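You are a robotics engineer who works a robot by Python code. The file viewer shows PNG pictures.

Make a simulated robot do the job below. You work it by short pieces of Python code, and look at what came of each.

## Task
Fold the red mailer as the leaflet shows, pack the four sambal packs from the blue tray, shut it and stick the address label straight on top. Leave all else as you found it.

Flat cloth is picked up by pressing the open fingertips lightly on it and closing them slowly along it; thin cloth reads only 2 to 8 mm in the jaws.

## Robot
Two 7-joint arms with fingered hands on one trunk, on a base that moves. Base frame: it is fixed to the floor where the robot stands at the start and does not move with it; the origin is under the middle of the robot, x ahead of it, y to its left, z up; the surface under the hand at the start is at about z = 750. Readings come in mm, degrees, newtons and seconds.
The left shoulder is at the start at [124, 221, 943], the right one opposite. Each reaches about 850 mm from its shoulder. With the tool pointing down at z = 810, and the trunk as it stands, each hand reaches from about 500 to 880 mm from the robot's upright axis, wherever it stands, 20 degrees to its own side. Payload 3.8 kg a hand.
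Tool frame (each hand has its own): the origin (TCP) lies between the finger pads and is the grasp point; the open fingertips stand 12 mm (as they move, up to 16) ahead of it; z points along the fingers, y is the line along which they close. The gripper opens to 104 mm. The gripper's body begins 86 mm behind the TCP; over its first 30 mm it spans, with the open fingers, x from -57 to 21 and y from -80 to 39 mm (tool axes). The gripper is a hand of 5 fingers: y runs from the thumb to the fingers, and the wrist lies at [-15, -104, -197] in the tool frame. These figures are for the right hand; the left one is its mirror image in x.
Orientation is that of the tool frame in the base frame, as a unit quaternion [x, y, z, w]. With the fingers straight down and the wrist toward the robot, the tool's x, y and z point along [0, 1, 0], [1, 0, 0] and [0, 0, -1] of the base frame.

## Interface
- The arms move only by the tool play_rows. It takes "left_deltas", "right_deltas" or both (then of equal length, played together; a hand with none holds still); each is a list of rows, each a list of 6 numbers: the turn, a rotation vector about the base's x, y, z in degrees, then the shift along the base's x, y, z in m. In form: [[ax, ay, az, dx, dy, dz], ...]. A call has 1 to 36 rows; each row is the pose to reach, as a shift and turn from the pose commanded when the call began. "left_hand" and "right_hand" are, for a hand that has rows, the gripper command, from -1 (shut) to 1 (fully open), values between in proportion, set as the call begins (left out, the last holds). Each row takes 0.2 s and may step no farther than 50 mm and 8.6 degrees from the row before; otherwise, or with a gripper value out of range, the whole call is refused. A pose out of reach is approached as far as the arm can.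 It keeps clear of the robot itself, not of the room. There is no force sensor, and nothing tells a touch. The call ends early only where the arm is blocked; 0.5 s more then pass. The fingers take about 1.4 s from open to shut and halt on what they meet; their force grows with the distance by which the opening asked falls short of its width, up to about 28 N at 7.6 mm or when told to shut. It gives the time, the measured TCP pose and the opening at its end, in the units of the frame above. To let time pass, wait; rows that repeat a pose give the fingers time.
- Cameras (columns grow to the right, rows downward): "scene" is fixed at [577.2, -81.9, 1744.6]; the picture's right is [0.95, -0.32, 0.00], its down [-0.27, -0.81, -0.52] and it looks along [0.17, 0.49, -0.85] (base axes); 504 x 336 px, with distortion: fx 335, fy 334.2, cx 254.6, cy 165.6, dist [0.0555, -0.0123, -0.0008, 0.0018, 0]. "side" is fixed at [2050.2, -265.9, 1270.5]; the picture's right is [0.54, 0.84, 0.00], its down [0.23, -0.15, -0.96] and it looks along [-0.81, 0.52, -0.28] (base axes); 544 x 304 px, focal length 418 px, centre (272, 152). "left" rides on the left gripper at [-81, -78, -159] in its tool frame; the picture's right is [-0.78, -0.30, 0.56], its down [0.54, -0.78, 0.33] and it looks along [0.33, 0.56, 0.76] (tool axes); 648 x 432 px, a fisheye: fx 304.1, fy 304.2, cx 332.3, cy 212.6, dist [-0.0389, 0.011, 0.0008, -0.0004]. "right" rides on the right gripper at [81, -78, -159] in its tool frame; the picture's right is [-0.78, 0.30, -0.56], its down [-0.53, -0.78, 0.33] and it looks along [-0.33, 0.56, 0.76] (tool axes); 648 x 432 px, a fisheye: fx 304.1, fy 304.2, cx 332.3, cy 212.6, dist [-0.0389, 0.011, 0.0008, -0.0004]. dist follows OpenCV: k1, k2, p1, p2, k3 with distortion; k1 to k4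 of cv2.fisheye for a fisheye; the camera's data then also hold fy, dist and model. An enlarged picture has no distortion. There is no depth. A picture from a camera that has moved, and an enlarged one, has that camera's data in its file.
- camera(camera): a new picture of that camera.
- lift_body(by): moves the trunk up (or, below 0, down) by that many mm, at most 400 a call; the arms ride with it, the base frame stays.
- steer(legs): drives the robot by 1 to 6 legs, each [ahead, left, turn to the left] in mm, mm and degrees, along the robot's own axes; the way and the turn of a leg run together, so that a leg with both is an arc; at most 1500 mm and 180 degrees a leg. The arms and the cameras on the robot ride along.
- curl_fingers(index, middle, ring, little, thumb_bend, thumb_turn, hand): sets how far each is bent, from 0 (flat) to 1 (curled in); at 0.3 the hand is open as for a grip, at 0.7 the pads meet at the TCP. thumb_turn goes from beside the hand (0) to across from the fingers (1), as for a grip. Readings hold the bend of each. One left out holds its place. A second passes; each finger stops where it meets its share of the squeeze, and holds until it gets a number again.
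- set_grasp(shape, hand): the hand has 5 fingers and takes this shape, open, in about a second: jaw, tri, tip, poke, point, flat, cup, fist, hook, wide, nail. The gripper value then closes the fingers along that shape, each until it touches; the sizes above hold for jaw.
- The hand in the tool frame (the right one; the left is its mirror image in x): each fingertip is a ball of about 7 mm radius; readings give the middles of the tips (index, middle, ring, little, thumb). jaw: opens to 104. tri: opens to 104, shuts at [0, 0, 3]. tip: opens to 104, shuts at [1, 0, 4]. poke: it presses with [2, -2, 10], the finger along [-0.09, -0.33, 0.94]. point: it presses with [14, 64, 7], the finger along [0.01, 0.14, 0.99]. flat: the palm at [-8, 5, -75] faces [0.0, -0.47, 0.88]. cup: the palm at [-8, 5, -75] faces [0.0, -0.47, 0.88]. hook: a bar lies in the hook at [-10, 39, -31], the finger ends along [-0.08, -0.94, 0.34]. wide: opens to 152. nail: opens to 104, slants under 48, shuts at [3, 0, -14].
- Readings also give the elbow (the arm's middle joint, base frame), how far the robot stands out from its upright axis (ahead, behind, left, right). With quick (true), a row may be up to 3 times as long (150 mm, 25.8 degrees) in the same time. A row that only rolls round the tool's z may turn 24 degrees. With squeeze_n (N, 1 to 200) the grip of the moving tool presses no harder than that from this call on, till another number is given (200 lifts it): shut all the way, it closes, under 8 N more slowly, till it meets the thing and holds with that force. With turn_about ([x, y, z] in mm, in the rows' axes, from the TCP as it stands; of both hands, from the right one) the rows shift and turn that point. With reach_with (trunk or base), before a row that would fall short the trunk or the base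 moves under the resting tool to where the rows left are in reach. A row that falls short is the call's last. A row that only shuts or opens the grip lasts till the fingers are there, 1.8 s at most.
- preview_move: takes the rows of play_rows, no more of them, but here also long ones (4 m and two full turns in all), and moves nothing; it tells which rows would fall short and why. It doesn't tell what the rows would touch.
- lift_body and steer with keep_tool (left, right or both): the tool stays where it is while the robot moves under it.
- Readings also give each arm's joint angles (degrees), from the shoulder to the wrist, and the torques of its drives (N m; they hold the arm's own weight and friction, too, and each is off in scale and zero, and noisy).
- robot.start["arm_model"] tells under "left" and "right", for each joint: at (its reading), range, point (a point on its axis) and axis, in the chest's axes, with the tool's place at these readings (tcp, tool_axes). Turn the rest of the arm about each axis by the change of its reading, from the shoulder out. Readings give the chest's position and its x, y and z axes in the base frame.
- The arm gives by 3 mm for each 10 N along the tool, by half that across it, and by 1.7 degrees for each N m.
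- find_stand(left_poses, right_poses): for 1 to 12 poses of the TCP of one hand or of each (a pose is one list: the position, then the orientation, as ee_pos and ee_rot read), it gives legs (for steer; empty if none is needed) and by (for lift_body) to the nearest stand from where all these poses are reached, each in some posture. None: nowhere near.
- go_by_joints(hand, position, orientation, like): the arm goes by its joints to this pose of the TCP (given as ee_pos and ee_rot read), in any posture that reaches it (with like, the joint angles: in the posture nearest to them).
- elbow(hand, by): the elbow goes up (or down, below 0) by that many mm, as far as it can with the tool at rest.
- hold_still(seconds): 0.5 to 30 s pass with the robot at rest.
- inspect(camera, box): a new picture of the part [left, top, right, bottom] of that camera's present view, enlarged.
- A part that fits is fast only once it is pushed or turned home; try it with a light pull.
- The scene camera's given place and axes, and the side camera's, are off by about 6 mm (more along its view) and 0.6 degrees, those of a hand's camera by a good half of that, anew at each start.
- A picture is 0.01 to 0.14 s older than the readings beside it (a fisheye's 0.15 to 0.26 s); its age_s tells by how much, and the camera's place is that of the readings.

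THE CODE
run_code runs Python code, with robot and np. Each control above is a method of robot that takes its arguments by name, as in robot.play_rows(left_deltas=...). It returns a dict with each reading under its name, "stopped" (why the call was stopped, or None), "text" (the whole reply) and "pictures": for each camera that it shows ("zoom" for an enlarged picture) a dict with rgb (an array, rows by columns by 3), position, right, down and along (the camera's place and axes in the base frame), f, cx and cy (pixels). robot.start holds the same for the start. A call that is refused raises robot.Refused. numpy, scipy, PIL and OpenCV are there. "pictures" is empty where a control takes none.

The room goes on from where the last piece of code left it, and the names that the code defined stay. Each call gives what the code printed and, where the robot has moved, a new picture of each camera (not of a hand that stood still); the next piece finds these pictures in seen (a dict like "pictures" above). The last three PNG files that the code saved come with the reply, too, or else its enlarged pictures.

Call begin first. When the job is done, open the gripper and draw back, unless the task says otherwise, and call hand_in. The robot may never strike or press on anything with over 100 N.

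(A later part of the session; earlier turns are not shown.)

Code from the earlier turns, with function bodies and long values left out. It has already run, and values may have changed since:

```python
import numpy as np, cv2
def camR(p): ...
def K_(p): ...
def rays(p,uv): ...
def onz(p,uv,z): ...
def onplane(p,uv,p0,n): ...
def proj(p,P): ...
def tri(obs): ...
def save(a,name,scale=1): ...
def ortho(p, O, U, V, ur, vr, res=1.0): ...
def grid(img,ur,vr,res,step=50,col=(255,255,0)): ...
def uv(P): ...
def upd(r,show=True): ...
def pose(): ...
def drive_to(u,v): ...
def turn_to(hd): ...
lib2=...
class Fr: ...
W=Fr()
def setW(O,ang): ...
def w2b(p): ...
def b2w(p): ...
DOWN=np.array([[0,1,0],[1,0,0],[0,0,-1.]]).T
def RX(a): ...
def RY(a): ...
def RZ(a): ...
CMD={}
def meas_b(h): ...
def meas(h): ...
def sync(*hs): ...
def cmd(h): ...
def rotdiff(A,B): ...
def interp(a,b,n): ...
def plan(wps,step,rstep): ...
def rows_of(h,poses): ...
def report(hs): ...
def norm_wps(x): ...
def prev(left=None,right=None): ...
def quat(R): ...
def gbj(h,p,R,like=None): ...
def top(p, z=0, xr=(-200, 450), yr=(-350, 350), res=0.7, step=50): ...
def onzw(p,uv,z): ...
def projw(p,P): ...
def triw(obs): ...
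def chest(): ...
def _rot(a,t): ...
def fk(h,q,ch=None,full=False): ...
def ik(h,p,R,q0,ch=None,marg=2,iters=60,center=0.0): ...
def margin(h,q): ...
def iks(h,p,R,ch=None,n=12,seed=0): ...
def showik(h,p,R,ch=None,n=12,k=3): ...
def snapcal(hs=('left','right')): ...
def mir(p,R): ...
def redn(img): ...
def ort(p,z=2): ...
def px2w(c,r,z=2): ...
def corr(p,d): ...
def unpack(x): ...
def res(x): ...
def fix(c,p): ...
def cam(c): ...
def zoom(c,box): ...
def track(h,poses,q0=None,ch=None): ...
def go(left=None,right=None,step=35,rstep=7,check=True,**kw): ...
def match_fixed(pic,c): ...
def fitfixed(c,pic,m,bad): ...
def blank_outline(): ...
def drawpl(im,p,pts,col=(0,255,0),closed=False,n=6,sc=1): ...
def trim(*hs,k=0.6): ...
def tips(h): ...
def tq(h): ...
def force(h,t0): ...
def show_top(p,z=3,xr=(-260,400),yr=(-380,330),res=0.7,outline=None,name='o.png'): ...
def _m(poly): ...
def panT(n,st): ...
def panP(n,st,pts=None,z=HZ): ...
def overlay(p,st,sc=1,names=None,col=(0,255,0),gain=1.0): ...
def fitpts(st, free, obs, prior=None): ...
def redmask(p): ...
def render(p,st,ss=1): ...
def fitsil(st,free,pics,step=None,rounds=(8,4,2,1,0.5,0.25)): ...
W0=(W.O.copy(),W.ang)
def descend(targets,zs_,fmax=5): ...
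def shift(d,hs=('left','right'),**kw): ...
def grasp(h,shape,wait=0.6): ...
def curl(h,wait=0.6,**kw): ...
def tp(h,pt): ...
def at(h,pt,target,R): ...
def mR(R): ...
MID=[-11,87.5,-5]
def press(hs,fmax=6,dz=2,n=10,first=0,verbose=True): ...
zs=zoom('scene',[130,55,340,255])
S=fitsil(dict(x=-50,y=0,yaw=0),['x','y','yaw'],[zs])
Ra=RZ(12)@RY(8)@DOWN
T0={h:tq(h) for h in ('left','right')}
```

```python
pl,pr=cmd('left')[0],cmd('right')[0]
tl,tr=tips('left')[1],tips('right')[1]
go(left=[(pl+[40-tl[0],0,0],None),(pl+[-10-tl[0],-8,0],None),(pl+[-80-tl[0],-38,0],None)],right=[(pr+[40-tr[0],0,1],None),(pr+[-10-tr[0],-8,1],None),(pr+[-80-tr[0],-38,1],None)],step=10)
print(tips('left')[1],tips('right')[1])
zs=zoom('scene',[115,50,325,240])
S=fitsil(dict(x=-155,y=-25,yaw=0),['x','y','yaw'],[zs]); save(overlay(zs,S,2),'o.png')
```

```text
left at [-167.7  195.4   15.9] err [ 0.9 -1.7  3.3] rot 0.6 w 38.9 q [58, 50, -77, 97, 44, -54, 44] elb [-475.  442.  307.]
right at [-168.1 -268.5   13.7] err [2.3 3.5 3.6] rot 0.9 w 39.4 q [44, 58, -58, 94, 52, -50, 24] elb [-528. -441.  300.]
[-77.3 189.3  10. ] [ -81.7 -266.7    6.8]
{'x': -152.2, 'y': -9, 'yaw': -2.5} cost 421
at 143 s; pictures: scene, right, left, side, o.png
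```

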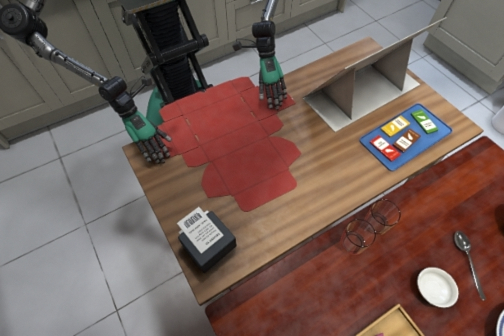

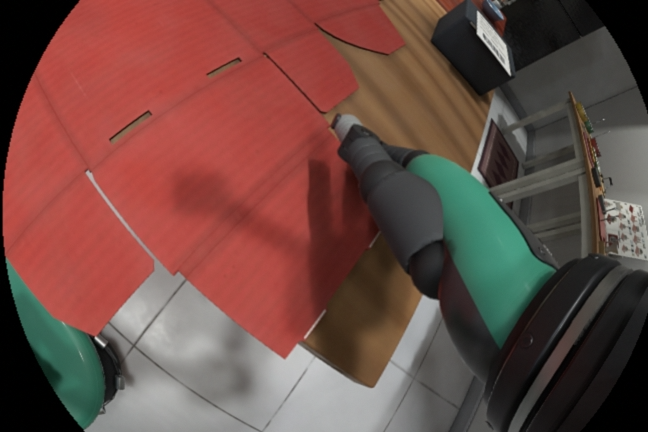

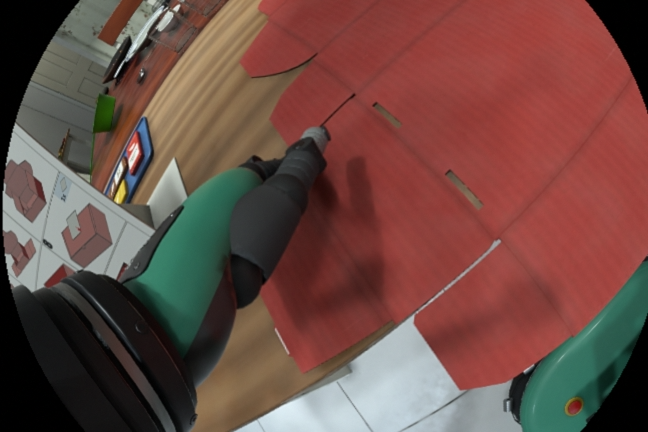

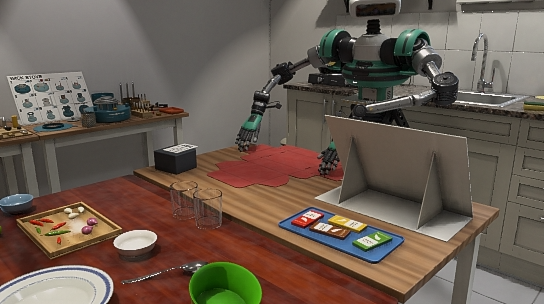

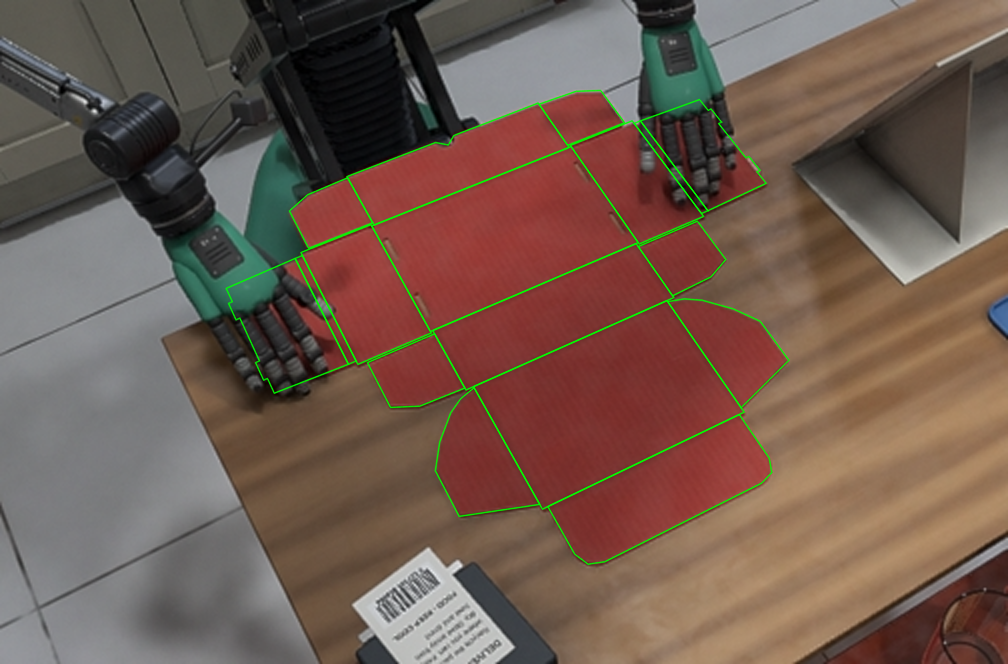

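```python
shift([0,0,50],quiet=True)
def recenter(S):
    setW(w2b([S['x'],S['y'],0]),W.ang+S['yaw']); S=dict(S); S.update(x=0,y=0,yaw=0); return S
def t2w(p):  # table frame W0 -> present W
    a=np.radians(W0[1]); R=np.array([[np.cos(a),-np.sin(a),0],[np.sin(a),np.cos(a),0],[0,0,1.]]); return b2w(np.array(p,float)@R.T+W0[0])
S=recenter(S)
grasp('right','jaw',0.8)
Rh=RZ(-75)@RY(10)@DOWN
go(left=at('left',MID,[45,60,45],Rh),right=([-40,-170,120],RZ(10)@RY(-25)@DOWN),rh=1,hold=1); trim()
go(left=at('left',MID,[45,60,20],Rh),step=15,hold=1,quiet=True); trim('left',k=0.5); T0['left']=tq('left')
press(('left',),9,dz=3,first=6)
TH=[0,-60,2]
Rp=RZ(10)@RY(-40)@DOWN
def arcF(a,r=62,y=-60,off=9):
    a=np.radians(a); return np.array([-76.5-r*np.cos(a)-off*np.sin(a),y,1.5+r*np.sin(a)-off*np.cos(a)])
go(right=[at('right',TH,[-180,-70,50],Rp),at('right',TH,[-180,-60,-25],Rp)]); trim('right')
print(tips('right'))
```

```text
right jaw [[6.2, 58.9, 3.1], [-11.0, 59.3, 4.3], [-27.9, 59.9, -0.1], [-42.1, 54.0, -16.8], [0.4, -59.1, 1.1]] [0.31, 0.3, 0.3, 0.33, 0.36, 0.98]
left at [ 11.2 141.1  55.1] err [-0.6 -0.2 -0.2] rot 0.3 w 38.8 q [70, 34, -76, 72, 89, -63, -47] elb [-273.  370.  321.]
right at [ -40.5 -169.9  120.4] err [-0.5  0.1  0.4] rot 0.2 w 93.6 q [26, 67, -50, 129, -2, -49, 73] elb [-410. -475.  309.]
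left cmd z 21.7 meas 23.6 tips z [18.8 13.2 17.  37.9 59. ] f [ 0.   0.1 -0.3]
left cmd z 18.7 meas 21.5 tips z [17.2 11.2 15.3 36.2 57.3] f [0.2 1.  3.3]
left cmd z 15.7 meas 18.7 tips z [15.3 11.  13.6 34.4 55.2] f [-0.4  1.8  7.1]
left cmd z 12.7 meas 19.2 tips z [17.   9.  15.3 36.1 56.4] f [ 0.6  1.6 11.8]
right at [-136.8  -51.1   15.2] err [-0.8  1.1  0.1] rot 0.1 w 93.6 q [8, 42, -65, 116, -64, -58, 96] elb [-461. -390.  195.]
[[ -91.7  -37.9   49.9]
 [ -87.4  -53.7   50. ]
 [ -86.8  -70.7   53.7]
 [ -98.9  -87.9   65.1]
 [-180.8  -58.4  -23.6]]
at 156 s; pictures: scene, right, left, side
```

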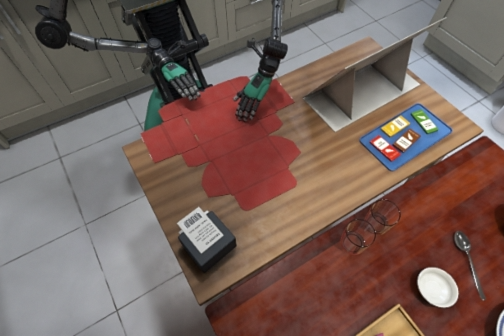

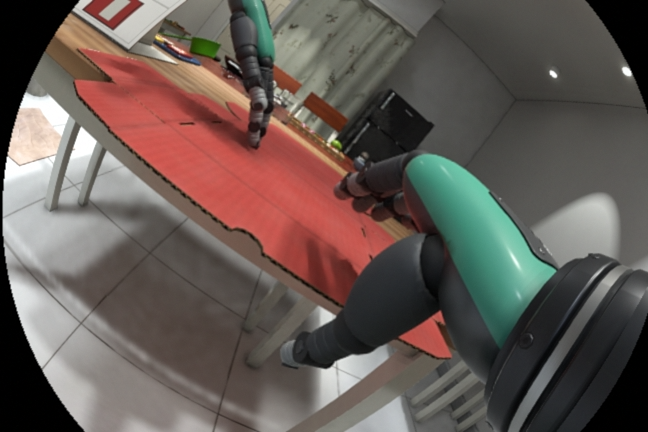

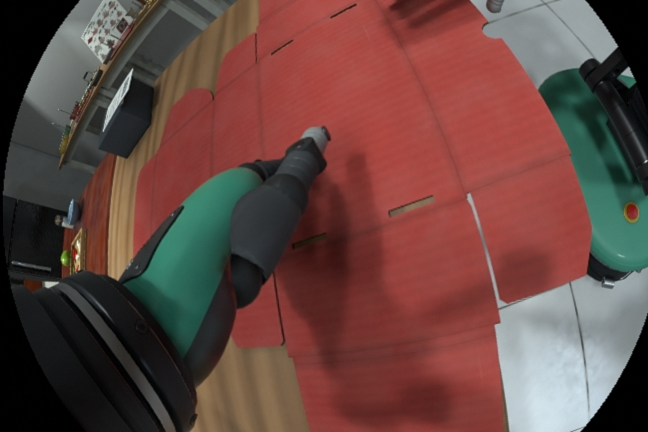

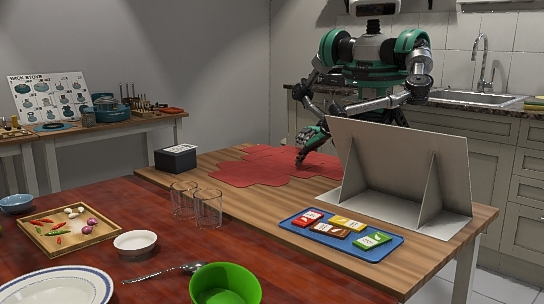

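```python
T0['right']=tq('right')
go(right=[at('right',TH,arcF(a,r),Rp) for a,r in ((-12,66),(0,64),(15,62),(30,62),(45,62))],step=10)
print(force('right',T0['right']),force('left',T0['left']))
L=cam('left'); zs=zoom('scene',[115,50,325,240])
S=fitsil(dict(S,F=45),['x','y','yaw','F'],[zs,L]); save(overlay(L,S,1.5),'o.png')
```

```text
right at [-84.3 -54.3  78.5] err [-1.6 -2.  -0.6] rot 0.4 w 92.0 q [15, 43, -60, 122, -47, -56, 84] elb [-427. -395.  206.]
[-12.1  -4.3  -2.3] [ 3.1  3.  13.1]
{'x': -2, 'y': -1.5, 'yaw': 2.5, 'F': 31} cost 3604
at 161 s; pictures: scene, right, side, o.png
```

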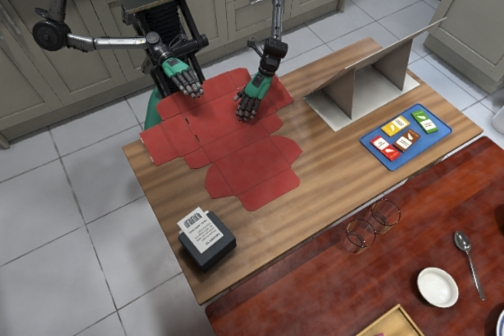

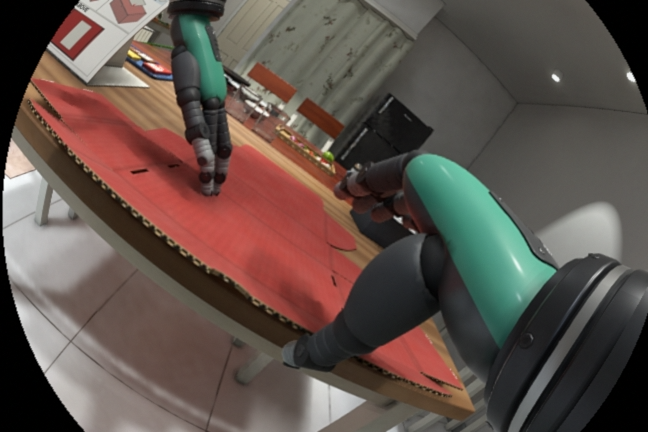

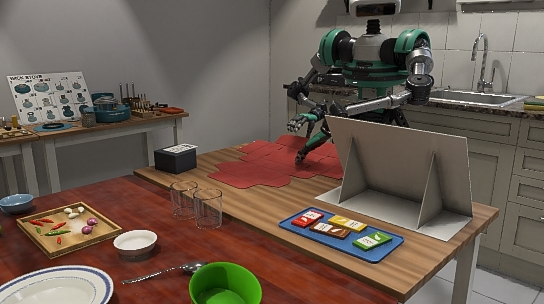

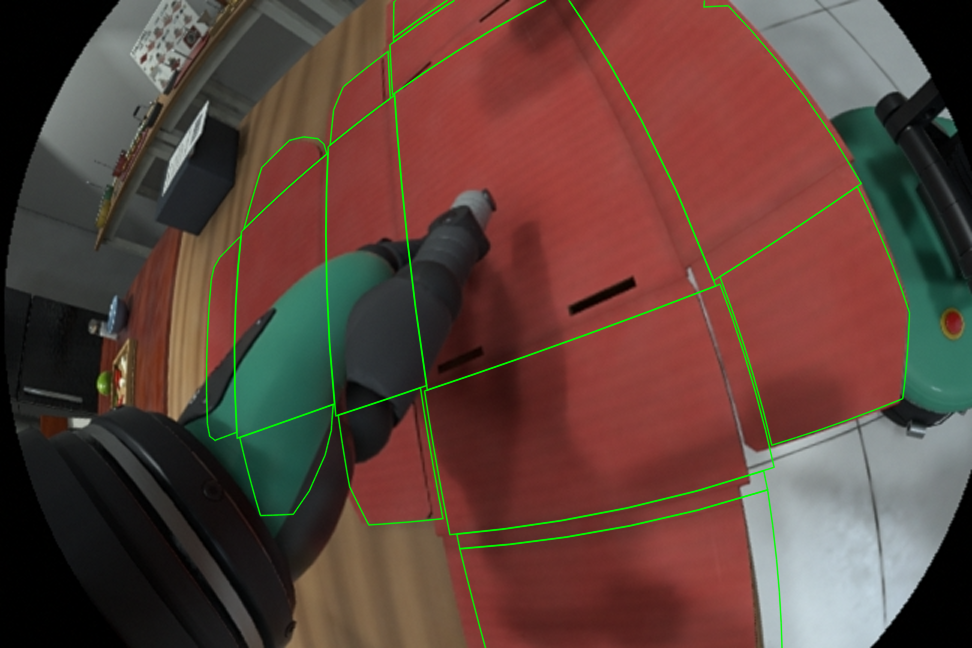

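```python
zd=zoom('side',[200,120,340,200]); save(zd['rgb'],'a.png',1.5)
go(right=[at('right',TH,[-150,-60,20],Rp),at('right',TH,[-175,-60,-10],Rp),at('right',TH,[-180,-60,-25],Rp)],step=10)
L=cam('left'); zs=zoom('scene',[115,50,325,240]); Rr=cam('right')
S=fitsil(dict(S,F=10),['x','y','yaw','F'],[zs,L,Rr]); save(overlay(Rr,S,1.5),'o.png'); save(overlay(L,S,1.5),'o2.png')
```

```text
right at [-134.7  -53.1   15.1] err [ 1.3 -0.9  0. ] rot 0.1 w 101.2 q [8, 42, -65, 116, -64, -57, 96] elb [-457. -394.  194.]
{'x': 2.5, 'y': -1.0, 'yaw': 2.2, 'F': 8} cost 2868
at 166 s; pictures: scene, right, left, side, a.png, o.png, o2.png
```

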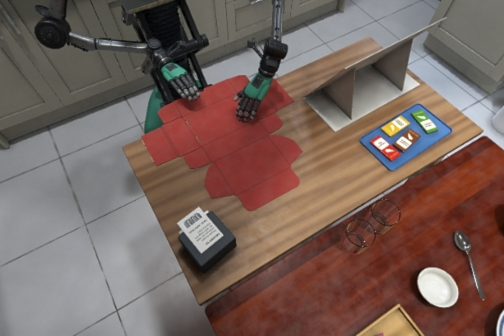

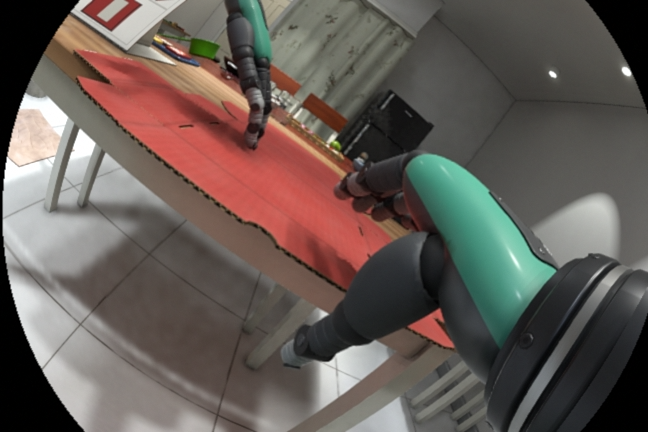

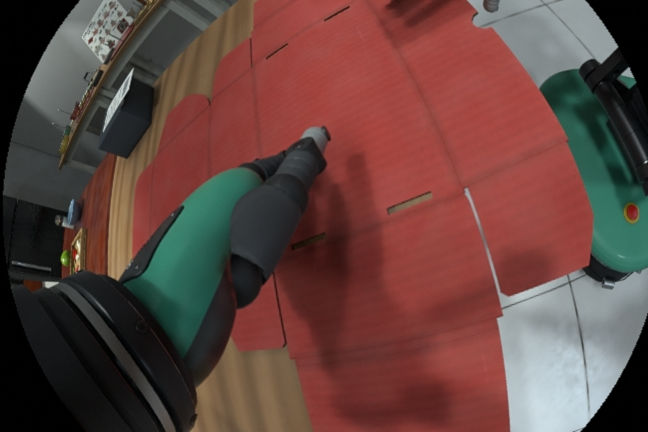

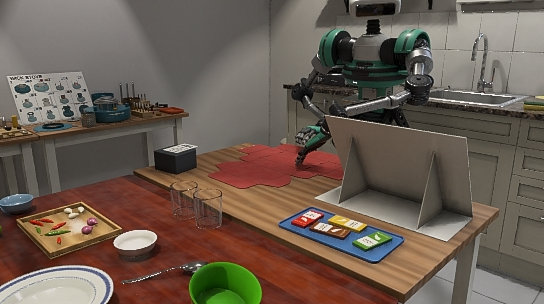

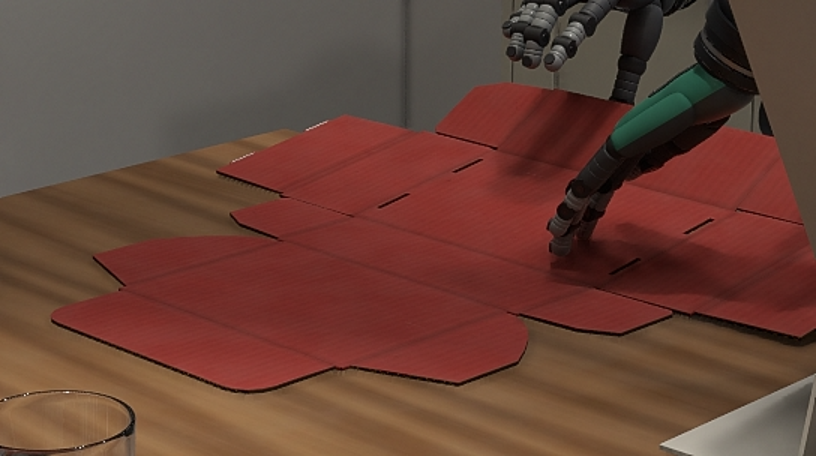

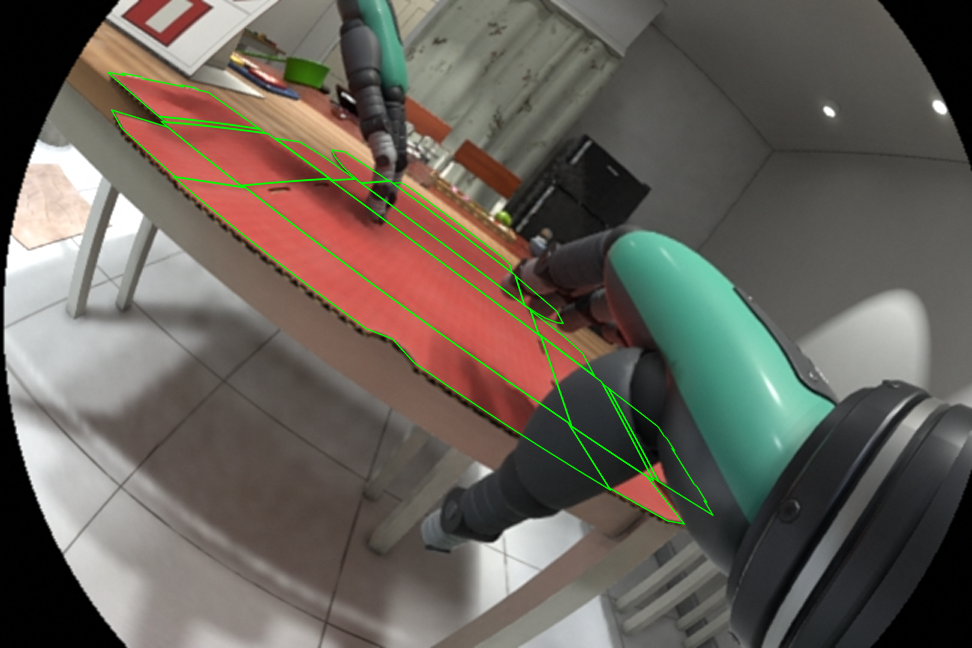

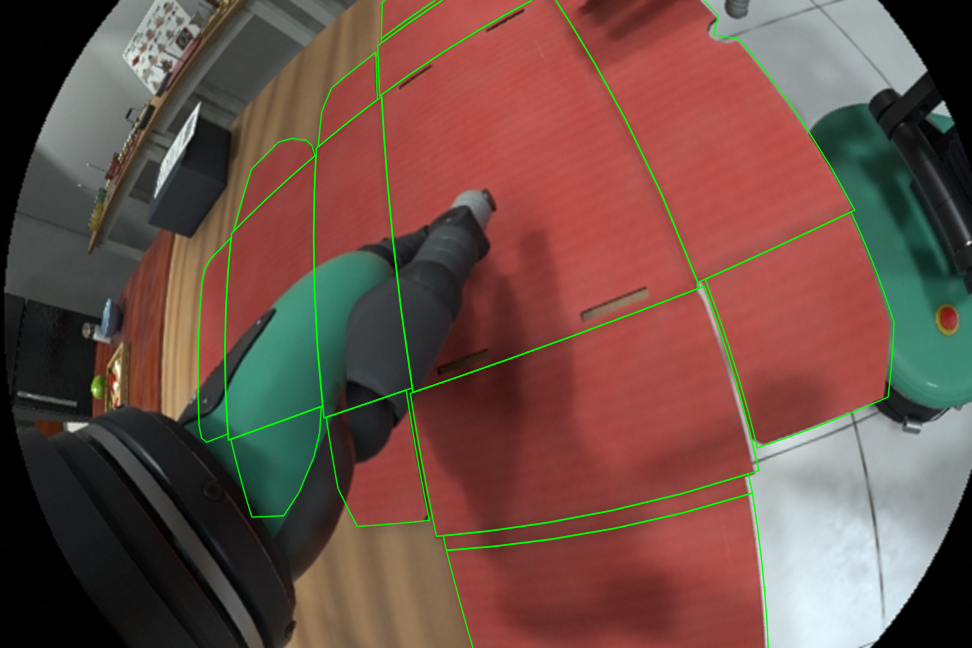

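```python
S=recenter(S)
shift([0,0,25],hs=('left',),quiet=True)
Rh=RZ(-85)@RY(18)@DOWN
Rp=RZ(25)@RY(-62)@DOWN
go(left=at('left',MID,[12,15,22],Rh),right=at('right',TH,[-185,-55,-20],Rp),hold=1); trim(k=0.7); T0['left']=tq('left')
press(('left',),15,dz=3,first=8)
print(tips('left'))
T0['right']=tq('right')
go(right=[at('right',TH,arcF(a,r,-45),Rp) for a,r in ((-8,68),(5,66),(15,65),(30,64),(45,63))],step=10)
print(force('right',T0['right']),force('left',T0['left']))
L=cam('left'); zs=zoom('scene',[115,50,325,240])
S=fitsil(dict(S,F=45),['x','y','yaw','F'],[zs,L]); save(overlay(L,S,1.5),'o.png')
```

```text
left at [-6.8 98.3 45.1] err [-0.5 -0.2  0.8] rot 0.4 w 38.1 q [72, 26, -81, 72, 83, -67, -44] elb [-244.  350.  322.]
right at [-159.6  -42.7   34. ] err [1.5 1.2 0.1] rot 0.4 w 101.2 q [11, 50, -73, 106, -106, -56, 135] elb [-468. -400.  222.]
left cmd z 33.9 meas 33.2 tips z [17.8 11.4 16.6 38.1 59.8] f [ 0.8  0.3 -1. ]
left cmd z 30.9 meas 32.7 tips z [17.7 11.5 16.7 38.3 59.5] f [1.1 0.7 3.5]
left cmd z 27.9 meas 31.1 tips z [17.3  9.6 16.1 37.7 59. ] f [0.  2.3 7.1]
left cmd z 24.9 meas 30.1 tips z [16.9 11.  15.8 37.4 58.4] f [ 1.8  0.2 10.3]
left cmd z 21.9 meas 28.5 tips z [16.4 10.9 15.3 36.9 57.6] f [ 2.2  2.  13.8]
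!! SHORT
time_s: 172.2
left_ee_pos: [803.4, 733.5, 788.8]
left_ee_rot: [0.8, -0.586, 0.083, -0.099]
left_gripper_width: 38.1
left_shape: fingers
left_bend: [0.13, 0.14, 0.16, 0.14, 0.34, 0.06]
left_fingertips: [[-9.9, 81.7, -10.1], [10.8, 85.8, -3.2], [29.8, 78.2, -7.6], [51.6, 68.3, -27.0], [-39.4, 57.7, -46.6]]
left_joint angles: [69.4, 26.2, -79.7, 70.0, 84.0, -63.9, -46.8]
left_joint torques: [7.71, -0.44, -0.25, 0.21, -0.73, -0.43, 0.02]
left_elbow: [996.5, 1027.7, 1069.7]
right_ee_pos: [631.9, 857.2, 793.7]
right_ee_rot: [0.81, 0.277, 0.168, 0.488]
right_gripper_width: 101.2
right_shape: jaw
right_bend: [0.31, 0.3, 0.3, 0.31, 0.3, 0.97]
right_fingertips: [[5.3, 58.1, 3.4], [-11.0, 59.3, 4.3], [
left at [-3.7 95.7 30.3] err [ 3.  -2.6 11.4] rot 3.2 w 38.1 q [69, 26, -80, 70, 84, -64, -47] elb [-249.  348.  311.]
Traceback (most recent call last):
  File "code43", line 7, in <module>
    press(('left',),15,dz=3,first=8)
    ~~~~~^^^^^^^^^^^^^^^^^^^^^^^^^^^
  File "code36", line 16, in press
    go(quiet=True,check=False,step=6,**{h:(cmd(h)[0]-[0,0,dz+(first if k==0 else 0)],None) for h in hs if h not in done})
    ~~^^^^^^^^^^^^^^^^^^^^^^^^^^^^^^^^^^^^^^^^^^^^^^^^^^^^^^^^^^^^^^^^^^^^^^^^^^^^^^^^^^^^^^^^^^^^^^^^^^^^^^^^^^^^^^^^^^^
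  File "code22", line 16, in go
    return _go(left=left,right=right,step=step,rstep=rstep,**kw)
RuntimeError: move fell short
at 172 s; pictures: scene, right, left, side
```

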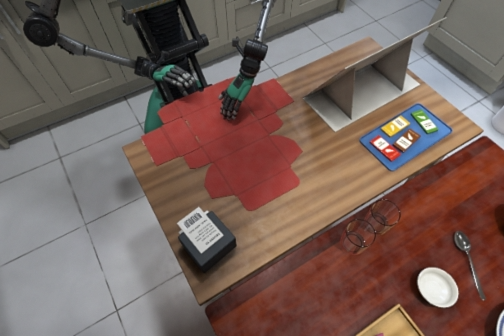

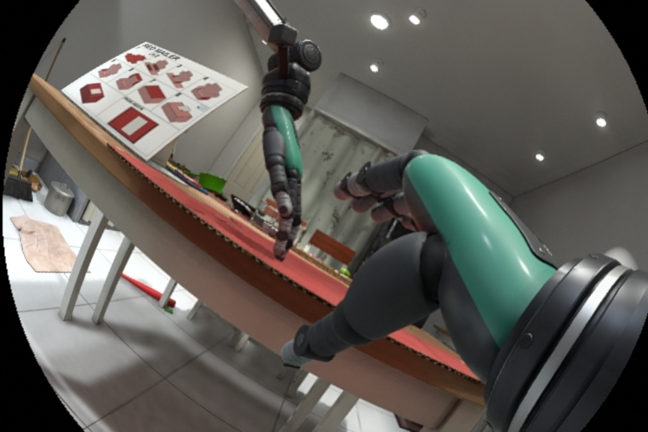

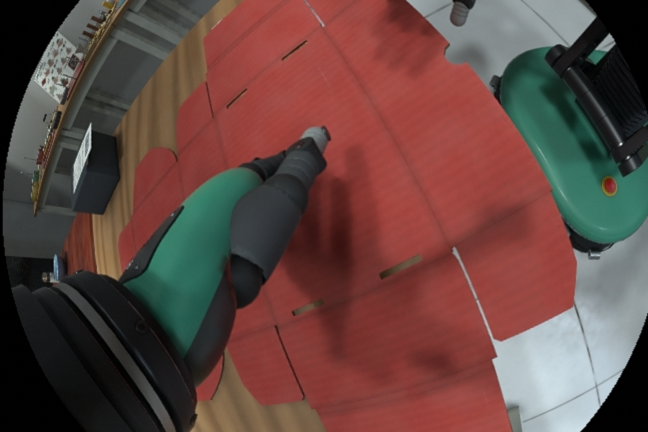

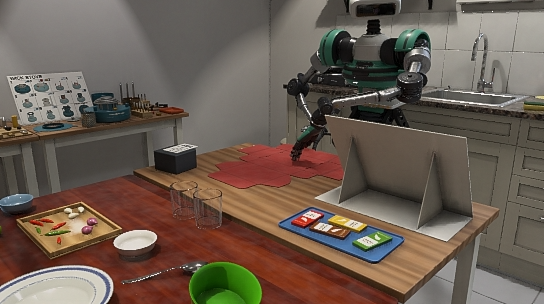

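```python
CMD['left']=(w2b([-6.7,98.3,18.9]),W.R@Rh)
src=lib2[lib2.index('def go('):lib2.index('def prev(')].replace('def go(','def _go(').replace(">12 or",">28 or").replace(">6 for h in hs)",">9 for h in hs) or 'out of reach' in r['text']").replace("print(r['text'][:700])","print([l for l in r['text'].split(chr(10)) if ':' not in l[:22] or 'reach' in l or 'block' in l])")
exec(src)
print(force('left',T0['left']),tips('left'))
T0['right']=tq('right')
go(right=[at('right',TH,arcF(a,r,-45),Rp) for a,r in ((-8,68),(5,66),(15,65),(30,64),(45,63))],step=10)
print(force('right',T0['right']),force('left',T0['left']))
L=cam('left'); zs=zoom('scene',[115,50,325,240])
S=fitsil(dict(S,F=45),['x','y','yaw','F'],[zs,L]); save(overlay(L,S,1.5),'o.png')
```

```text
[ 1.6  2.6 19.8] [[ -6.5  13.6  19. ]
 [ 14.4  13.2  11.6]
 [ 32.7  21.   18.2]
 [ 53.7  27.4  39.8]
 [-37.8  24.9  59.9]]
right at [-103.8  -34.6   92.6] err [-0.3 -0.8 -1. ] rot 0.5 w 95.5 q [15, 50, -66, 113, -94, -47, 127] elb [-448. -404.  226.]
[-2.6  0.9 -6.3] [ 1.5  1.9 14.4]
{'x': -1, 'y': -0.5, 'yaw': 0, 'F': 43.2} cost 1668
at 176 s; pictures: scene, right, side, o.png
```

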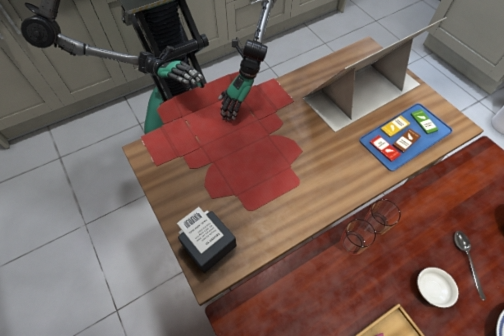

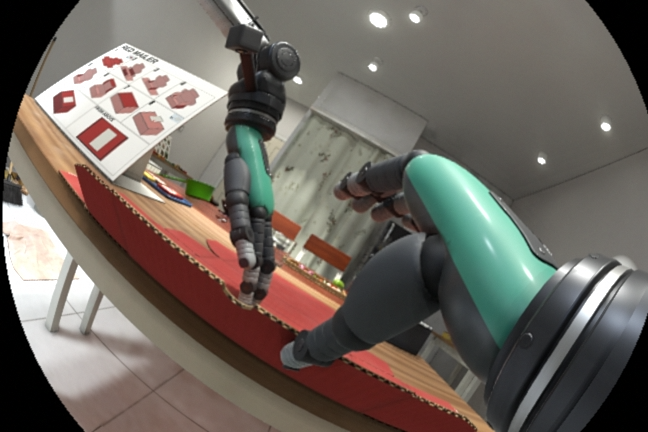

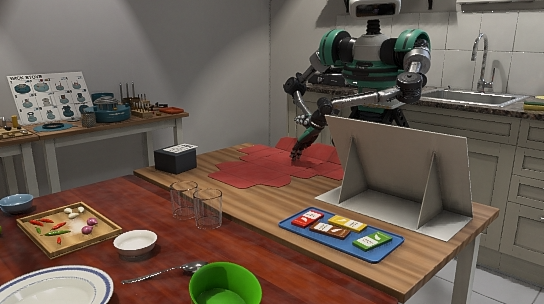

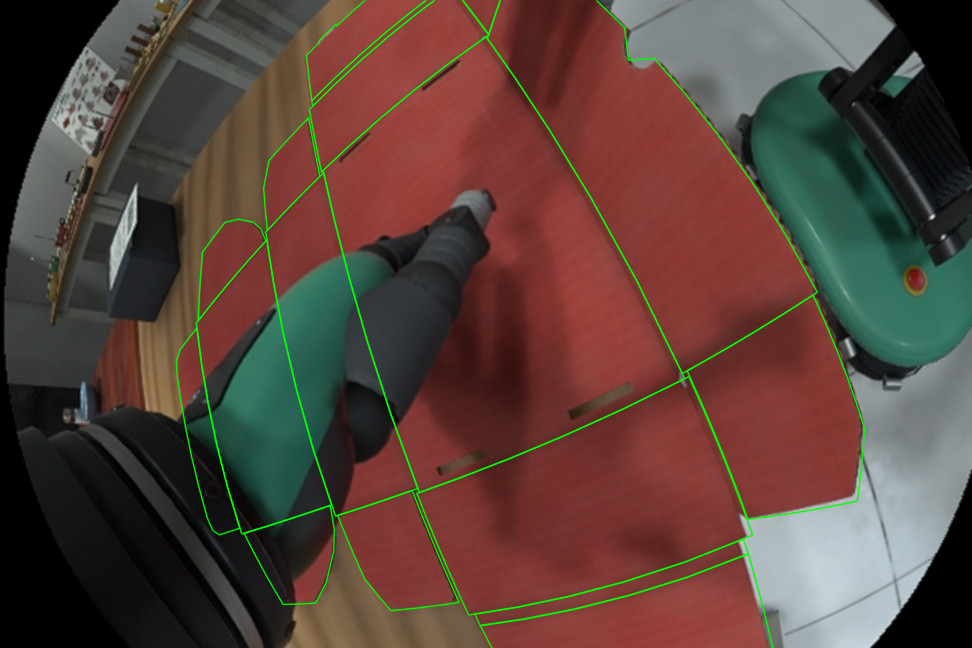

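```python
Rp2=RZ(20)@RY(-55)@DOWN
go(right=[at('right',TH,arcF(a,r,-43),R) for a,r,R in ((60,62,Rp),(75,61,Rp),(90,60,Rp2),(105,60,Rp2))],step=10)
print(force('right',T0['right']),force('left',T0['left']))
L=cam('left'); zs=zoom('scene',[115,50,325,240])
S1=fitsil(dict(S,F=103),['x','y','yaw','F'],[zs,L]); save(overlay(L,S1,1.5),'o.png')
go(right=[at('right',TH,arcF(a,r,-43),Rp2) for a,r in ((90,60),(70,62),(55,70))],step=10,hold=2)
L=cam('left'); zs=zoom('scene',[115,50,325,240])
S=fitsil(dict(S1,F=85),['x','y','yaw','F'],[zs,L]); save(overlay(L,S,1.5),'o2.png'); save(overlay(zs,S,1.5),'o3.png')
```

```text
right at [-39.5 -33.1 111.5] err [-0.7 -1.3 -0.6] rot 0.4 w 92.8 q [22, 46, -61, 113, -68, -40, 106] elb [-420. -388.  218.]
[-11.7  -4.7  -1.9] [ 2.9 -0.  16. ]
{'x': -0.5, 'y': -1.0, 'yaw': 0.1, 'F': 104.0} cost 3581
right at [-92.9 -32.6 103.7] err [ 0.3 -0.8 -0.3] rot 0.5 w 101.3 q [15, 49, -63, 119, -75, -45, 108] elb [-451. -400.  220.]
{'x': -0.5, 'y': -1.0, 'yaw': 0.1, 'F': 69} cost 1604
at 184 s; pictures: scene, right, side, o.png, o2.png, o3.png
```

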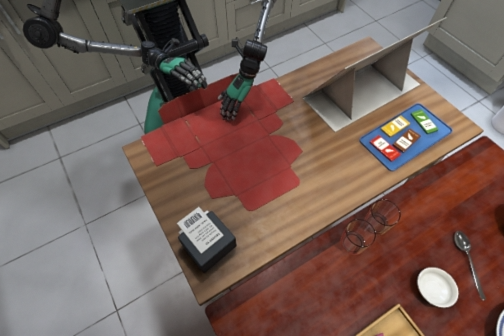

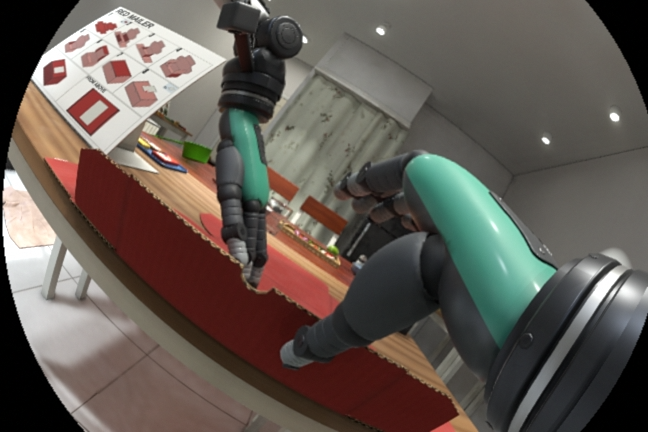

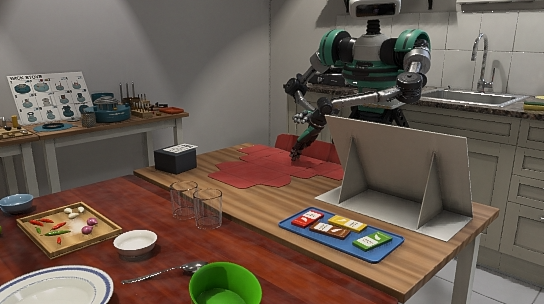

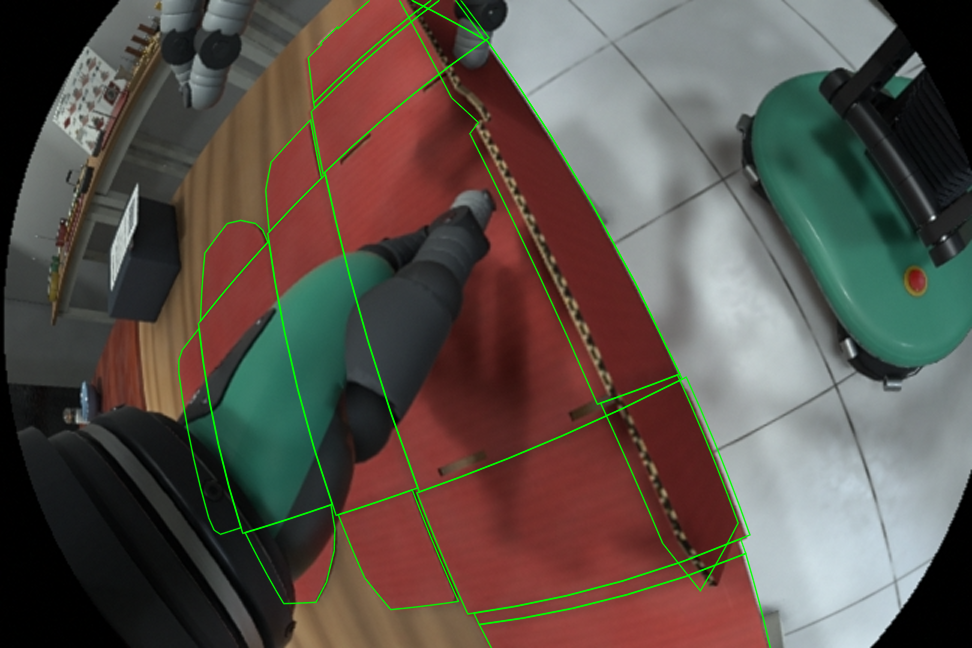

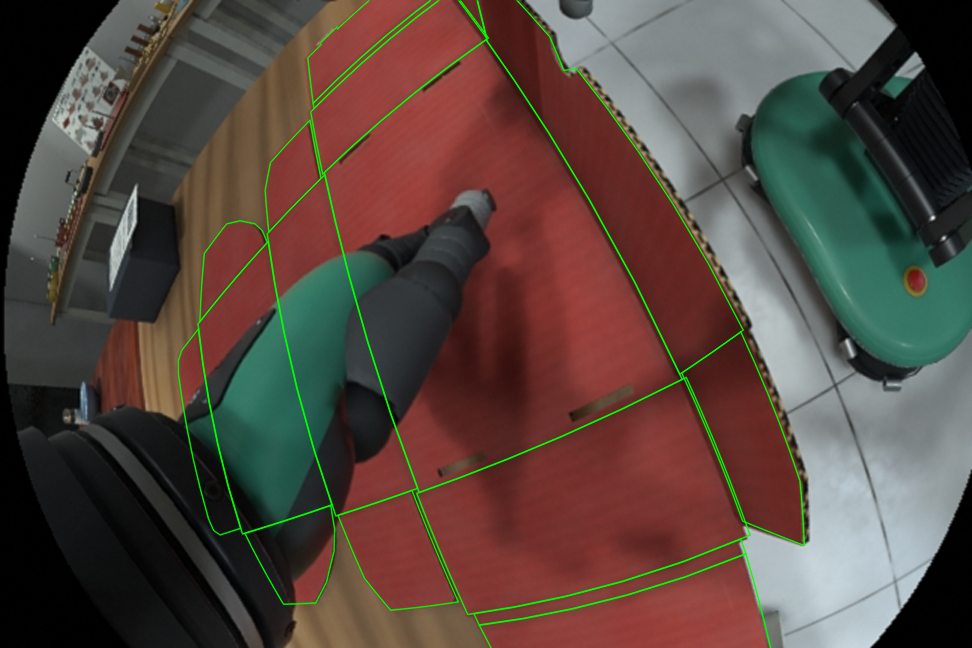

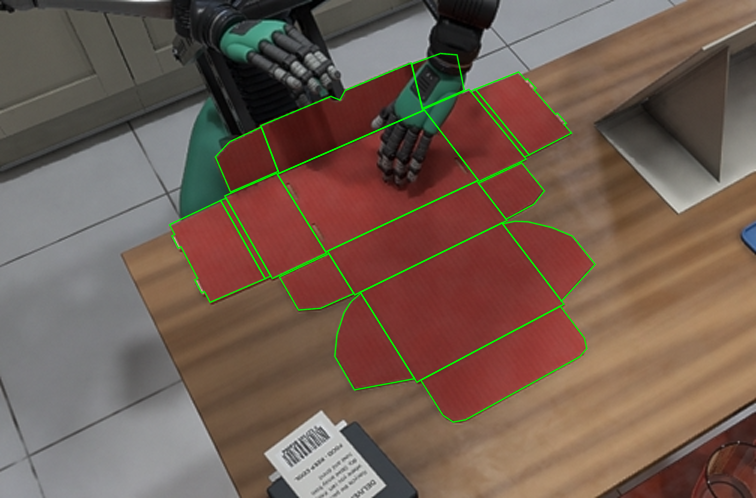

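```python
p,R=cmd('left')
go(left=[(p+[0,0,22],R),(p+[30,0,22],R),(p+[30,0,2],R)],step=12,quiet=True); print(force('left',T0['left']))
Rp3=RZ(15)@RY(-45)@DOWN
go(right=[at('right',TH,arcF(a,r,-43),R) for a,r,R in ((70,61,Rp2),(90,60,Rp2),(105,59,Rp3),(117,58,Rp3),(129,58,Rp3))],step=10,hold=8)
print(force('right',T0['right']),force('left',T0['left']))
L=cam('left'); zs=zoom('scene',[115,50,325,240])
S1=fitsil(dict(S,F=123),['x','y','yaw'],[zs,L]); save(overlay(L,dict(S1,F=123),1.5),'o.png')
go(right=[at('right',TH,arcF(a,r,-43),Rp3) for a,r in ((110,59),(90,60),(70,64))],step=10,hold=2)
L=cam('left'); zs=zoom('scene',[115,50,325,240])
S=fitsil(dict(S1,F=88),['x','y','yaw','F'],[zs,L]); save(overlay(L,S,1.5),'o2.png')
```

```text
[-1.4  4.9 16.8]
right at [ -7.  -33.7  97.4] err [ 0.4 -1.3  1.3] rot 0.5 w 93.5 q [27, 41, -60, 110, -44, -43, 87] elb [-396. -366.  212.]
[-16.2  -6.5  -0.3] [ 3.4 -0.5 11.4]
{'x': 3.8, 'y': -5.0, 'yaw': 1.0} cost 3005
right at [-68.1 -33.9 102.7] err [-0.8 -1.5  0.3] rot 0.3 w 101.3 q [20, 46, -62, 121, -49, -49, 88] elb [-428. -389.  219.]
{'x': 2.5, 'y': -3.5, 'yaw': 1.0, 'F': 57.5} cost 2952
at 194 s; pictures: scene, right, left, side, o.png, o2.png
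```

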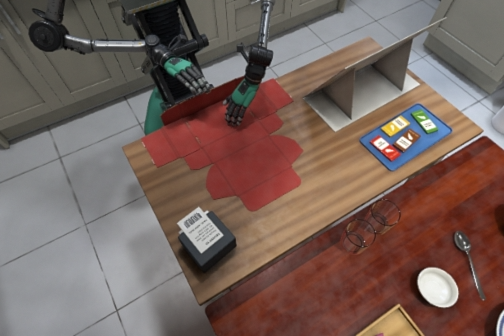

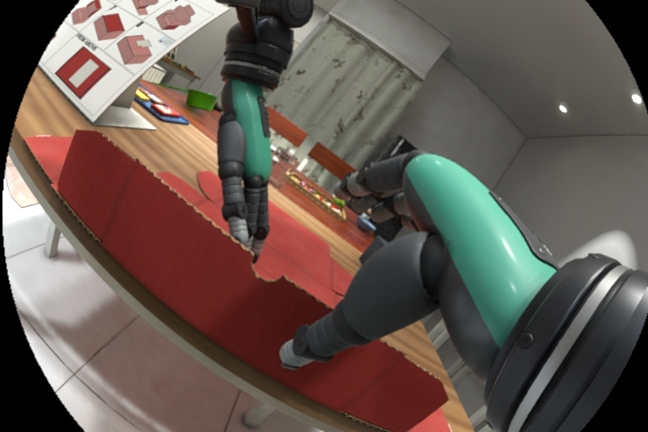

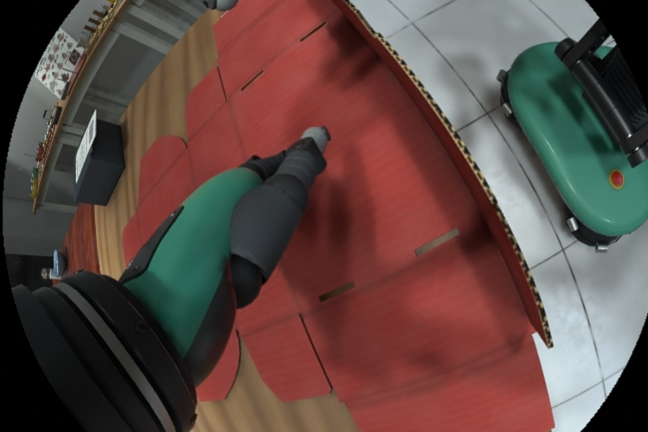

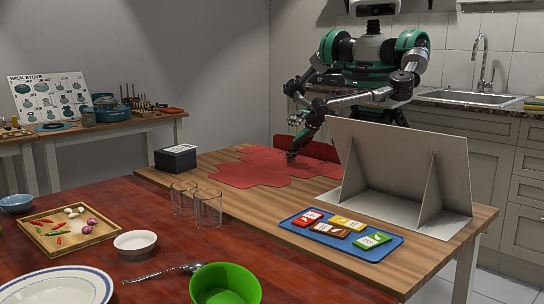

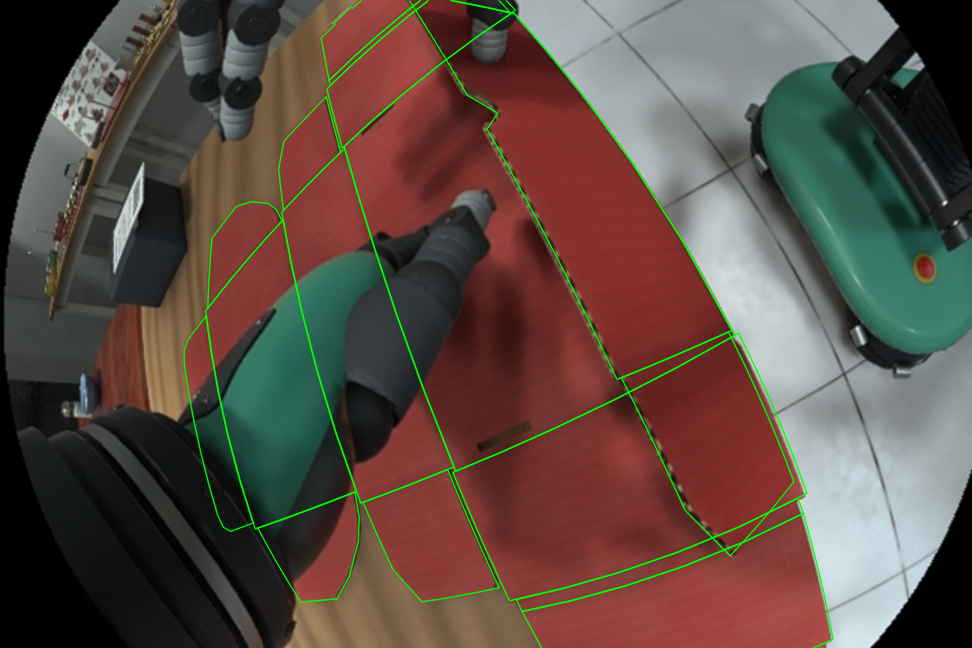

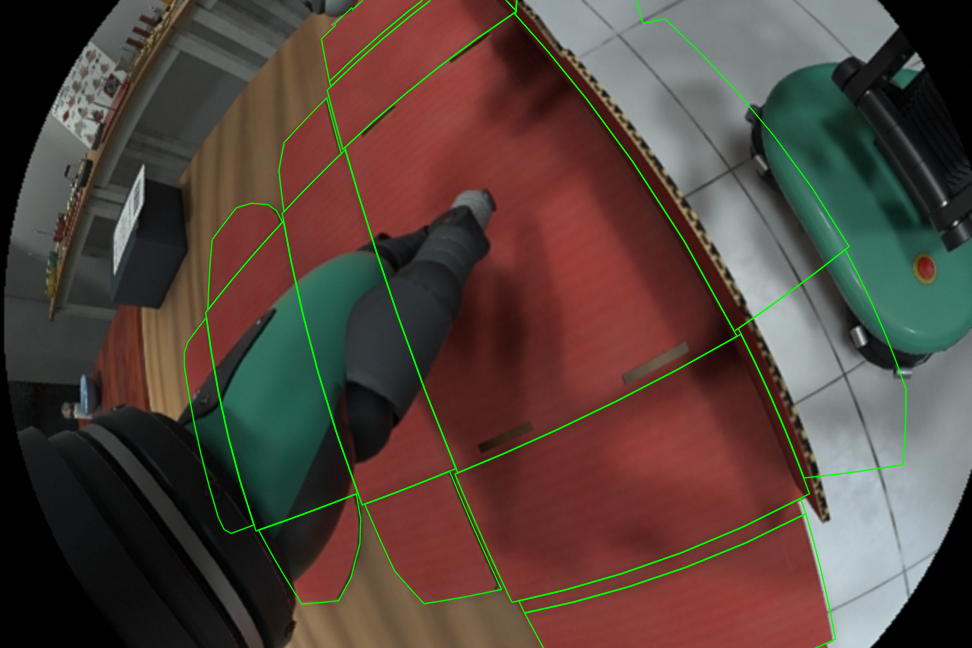

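```python
def redmask(p):
    f=cv2.GaussianBlur(p['rgb'].astype(np.float32),(0,0),0.7)+1; s=(f[...,0]-f[...,1])/(f[...,0]+f[...,1]); b=(f[...,2]-f[...,1])/(f[...,0])
    red=(s>0.3)&(b>-0.07); wood=((s<0.24)&(s>0.06)&(b<-0.12)&(f[...,0]>70))|((np.abs(s)<0.05)&(f.min(2)>135))
    return red,wood
S=fitpts(dict(S,F=88),['F'],[(L,'FEL',(-137,187),(550.5,346.5))])
S=fitsil(S,['x','y','yaw','F'],[zs,L,cam('right')],rounds=(2,1,0.5))
save(overlay(L,S,1.5),'o.png'); save(overlay(cam('right'),S,1.5),'o2.png')
```

```text
{'F': 90.2} res 1.8
{'x': 4.5, 'y': -4.0, 'yaw': 1.0, 'F': 90.2} cost 3566
at 194 s; pictures: o.png, o2.png
```

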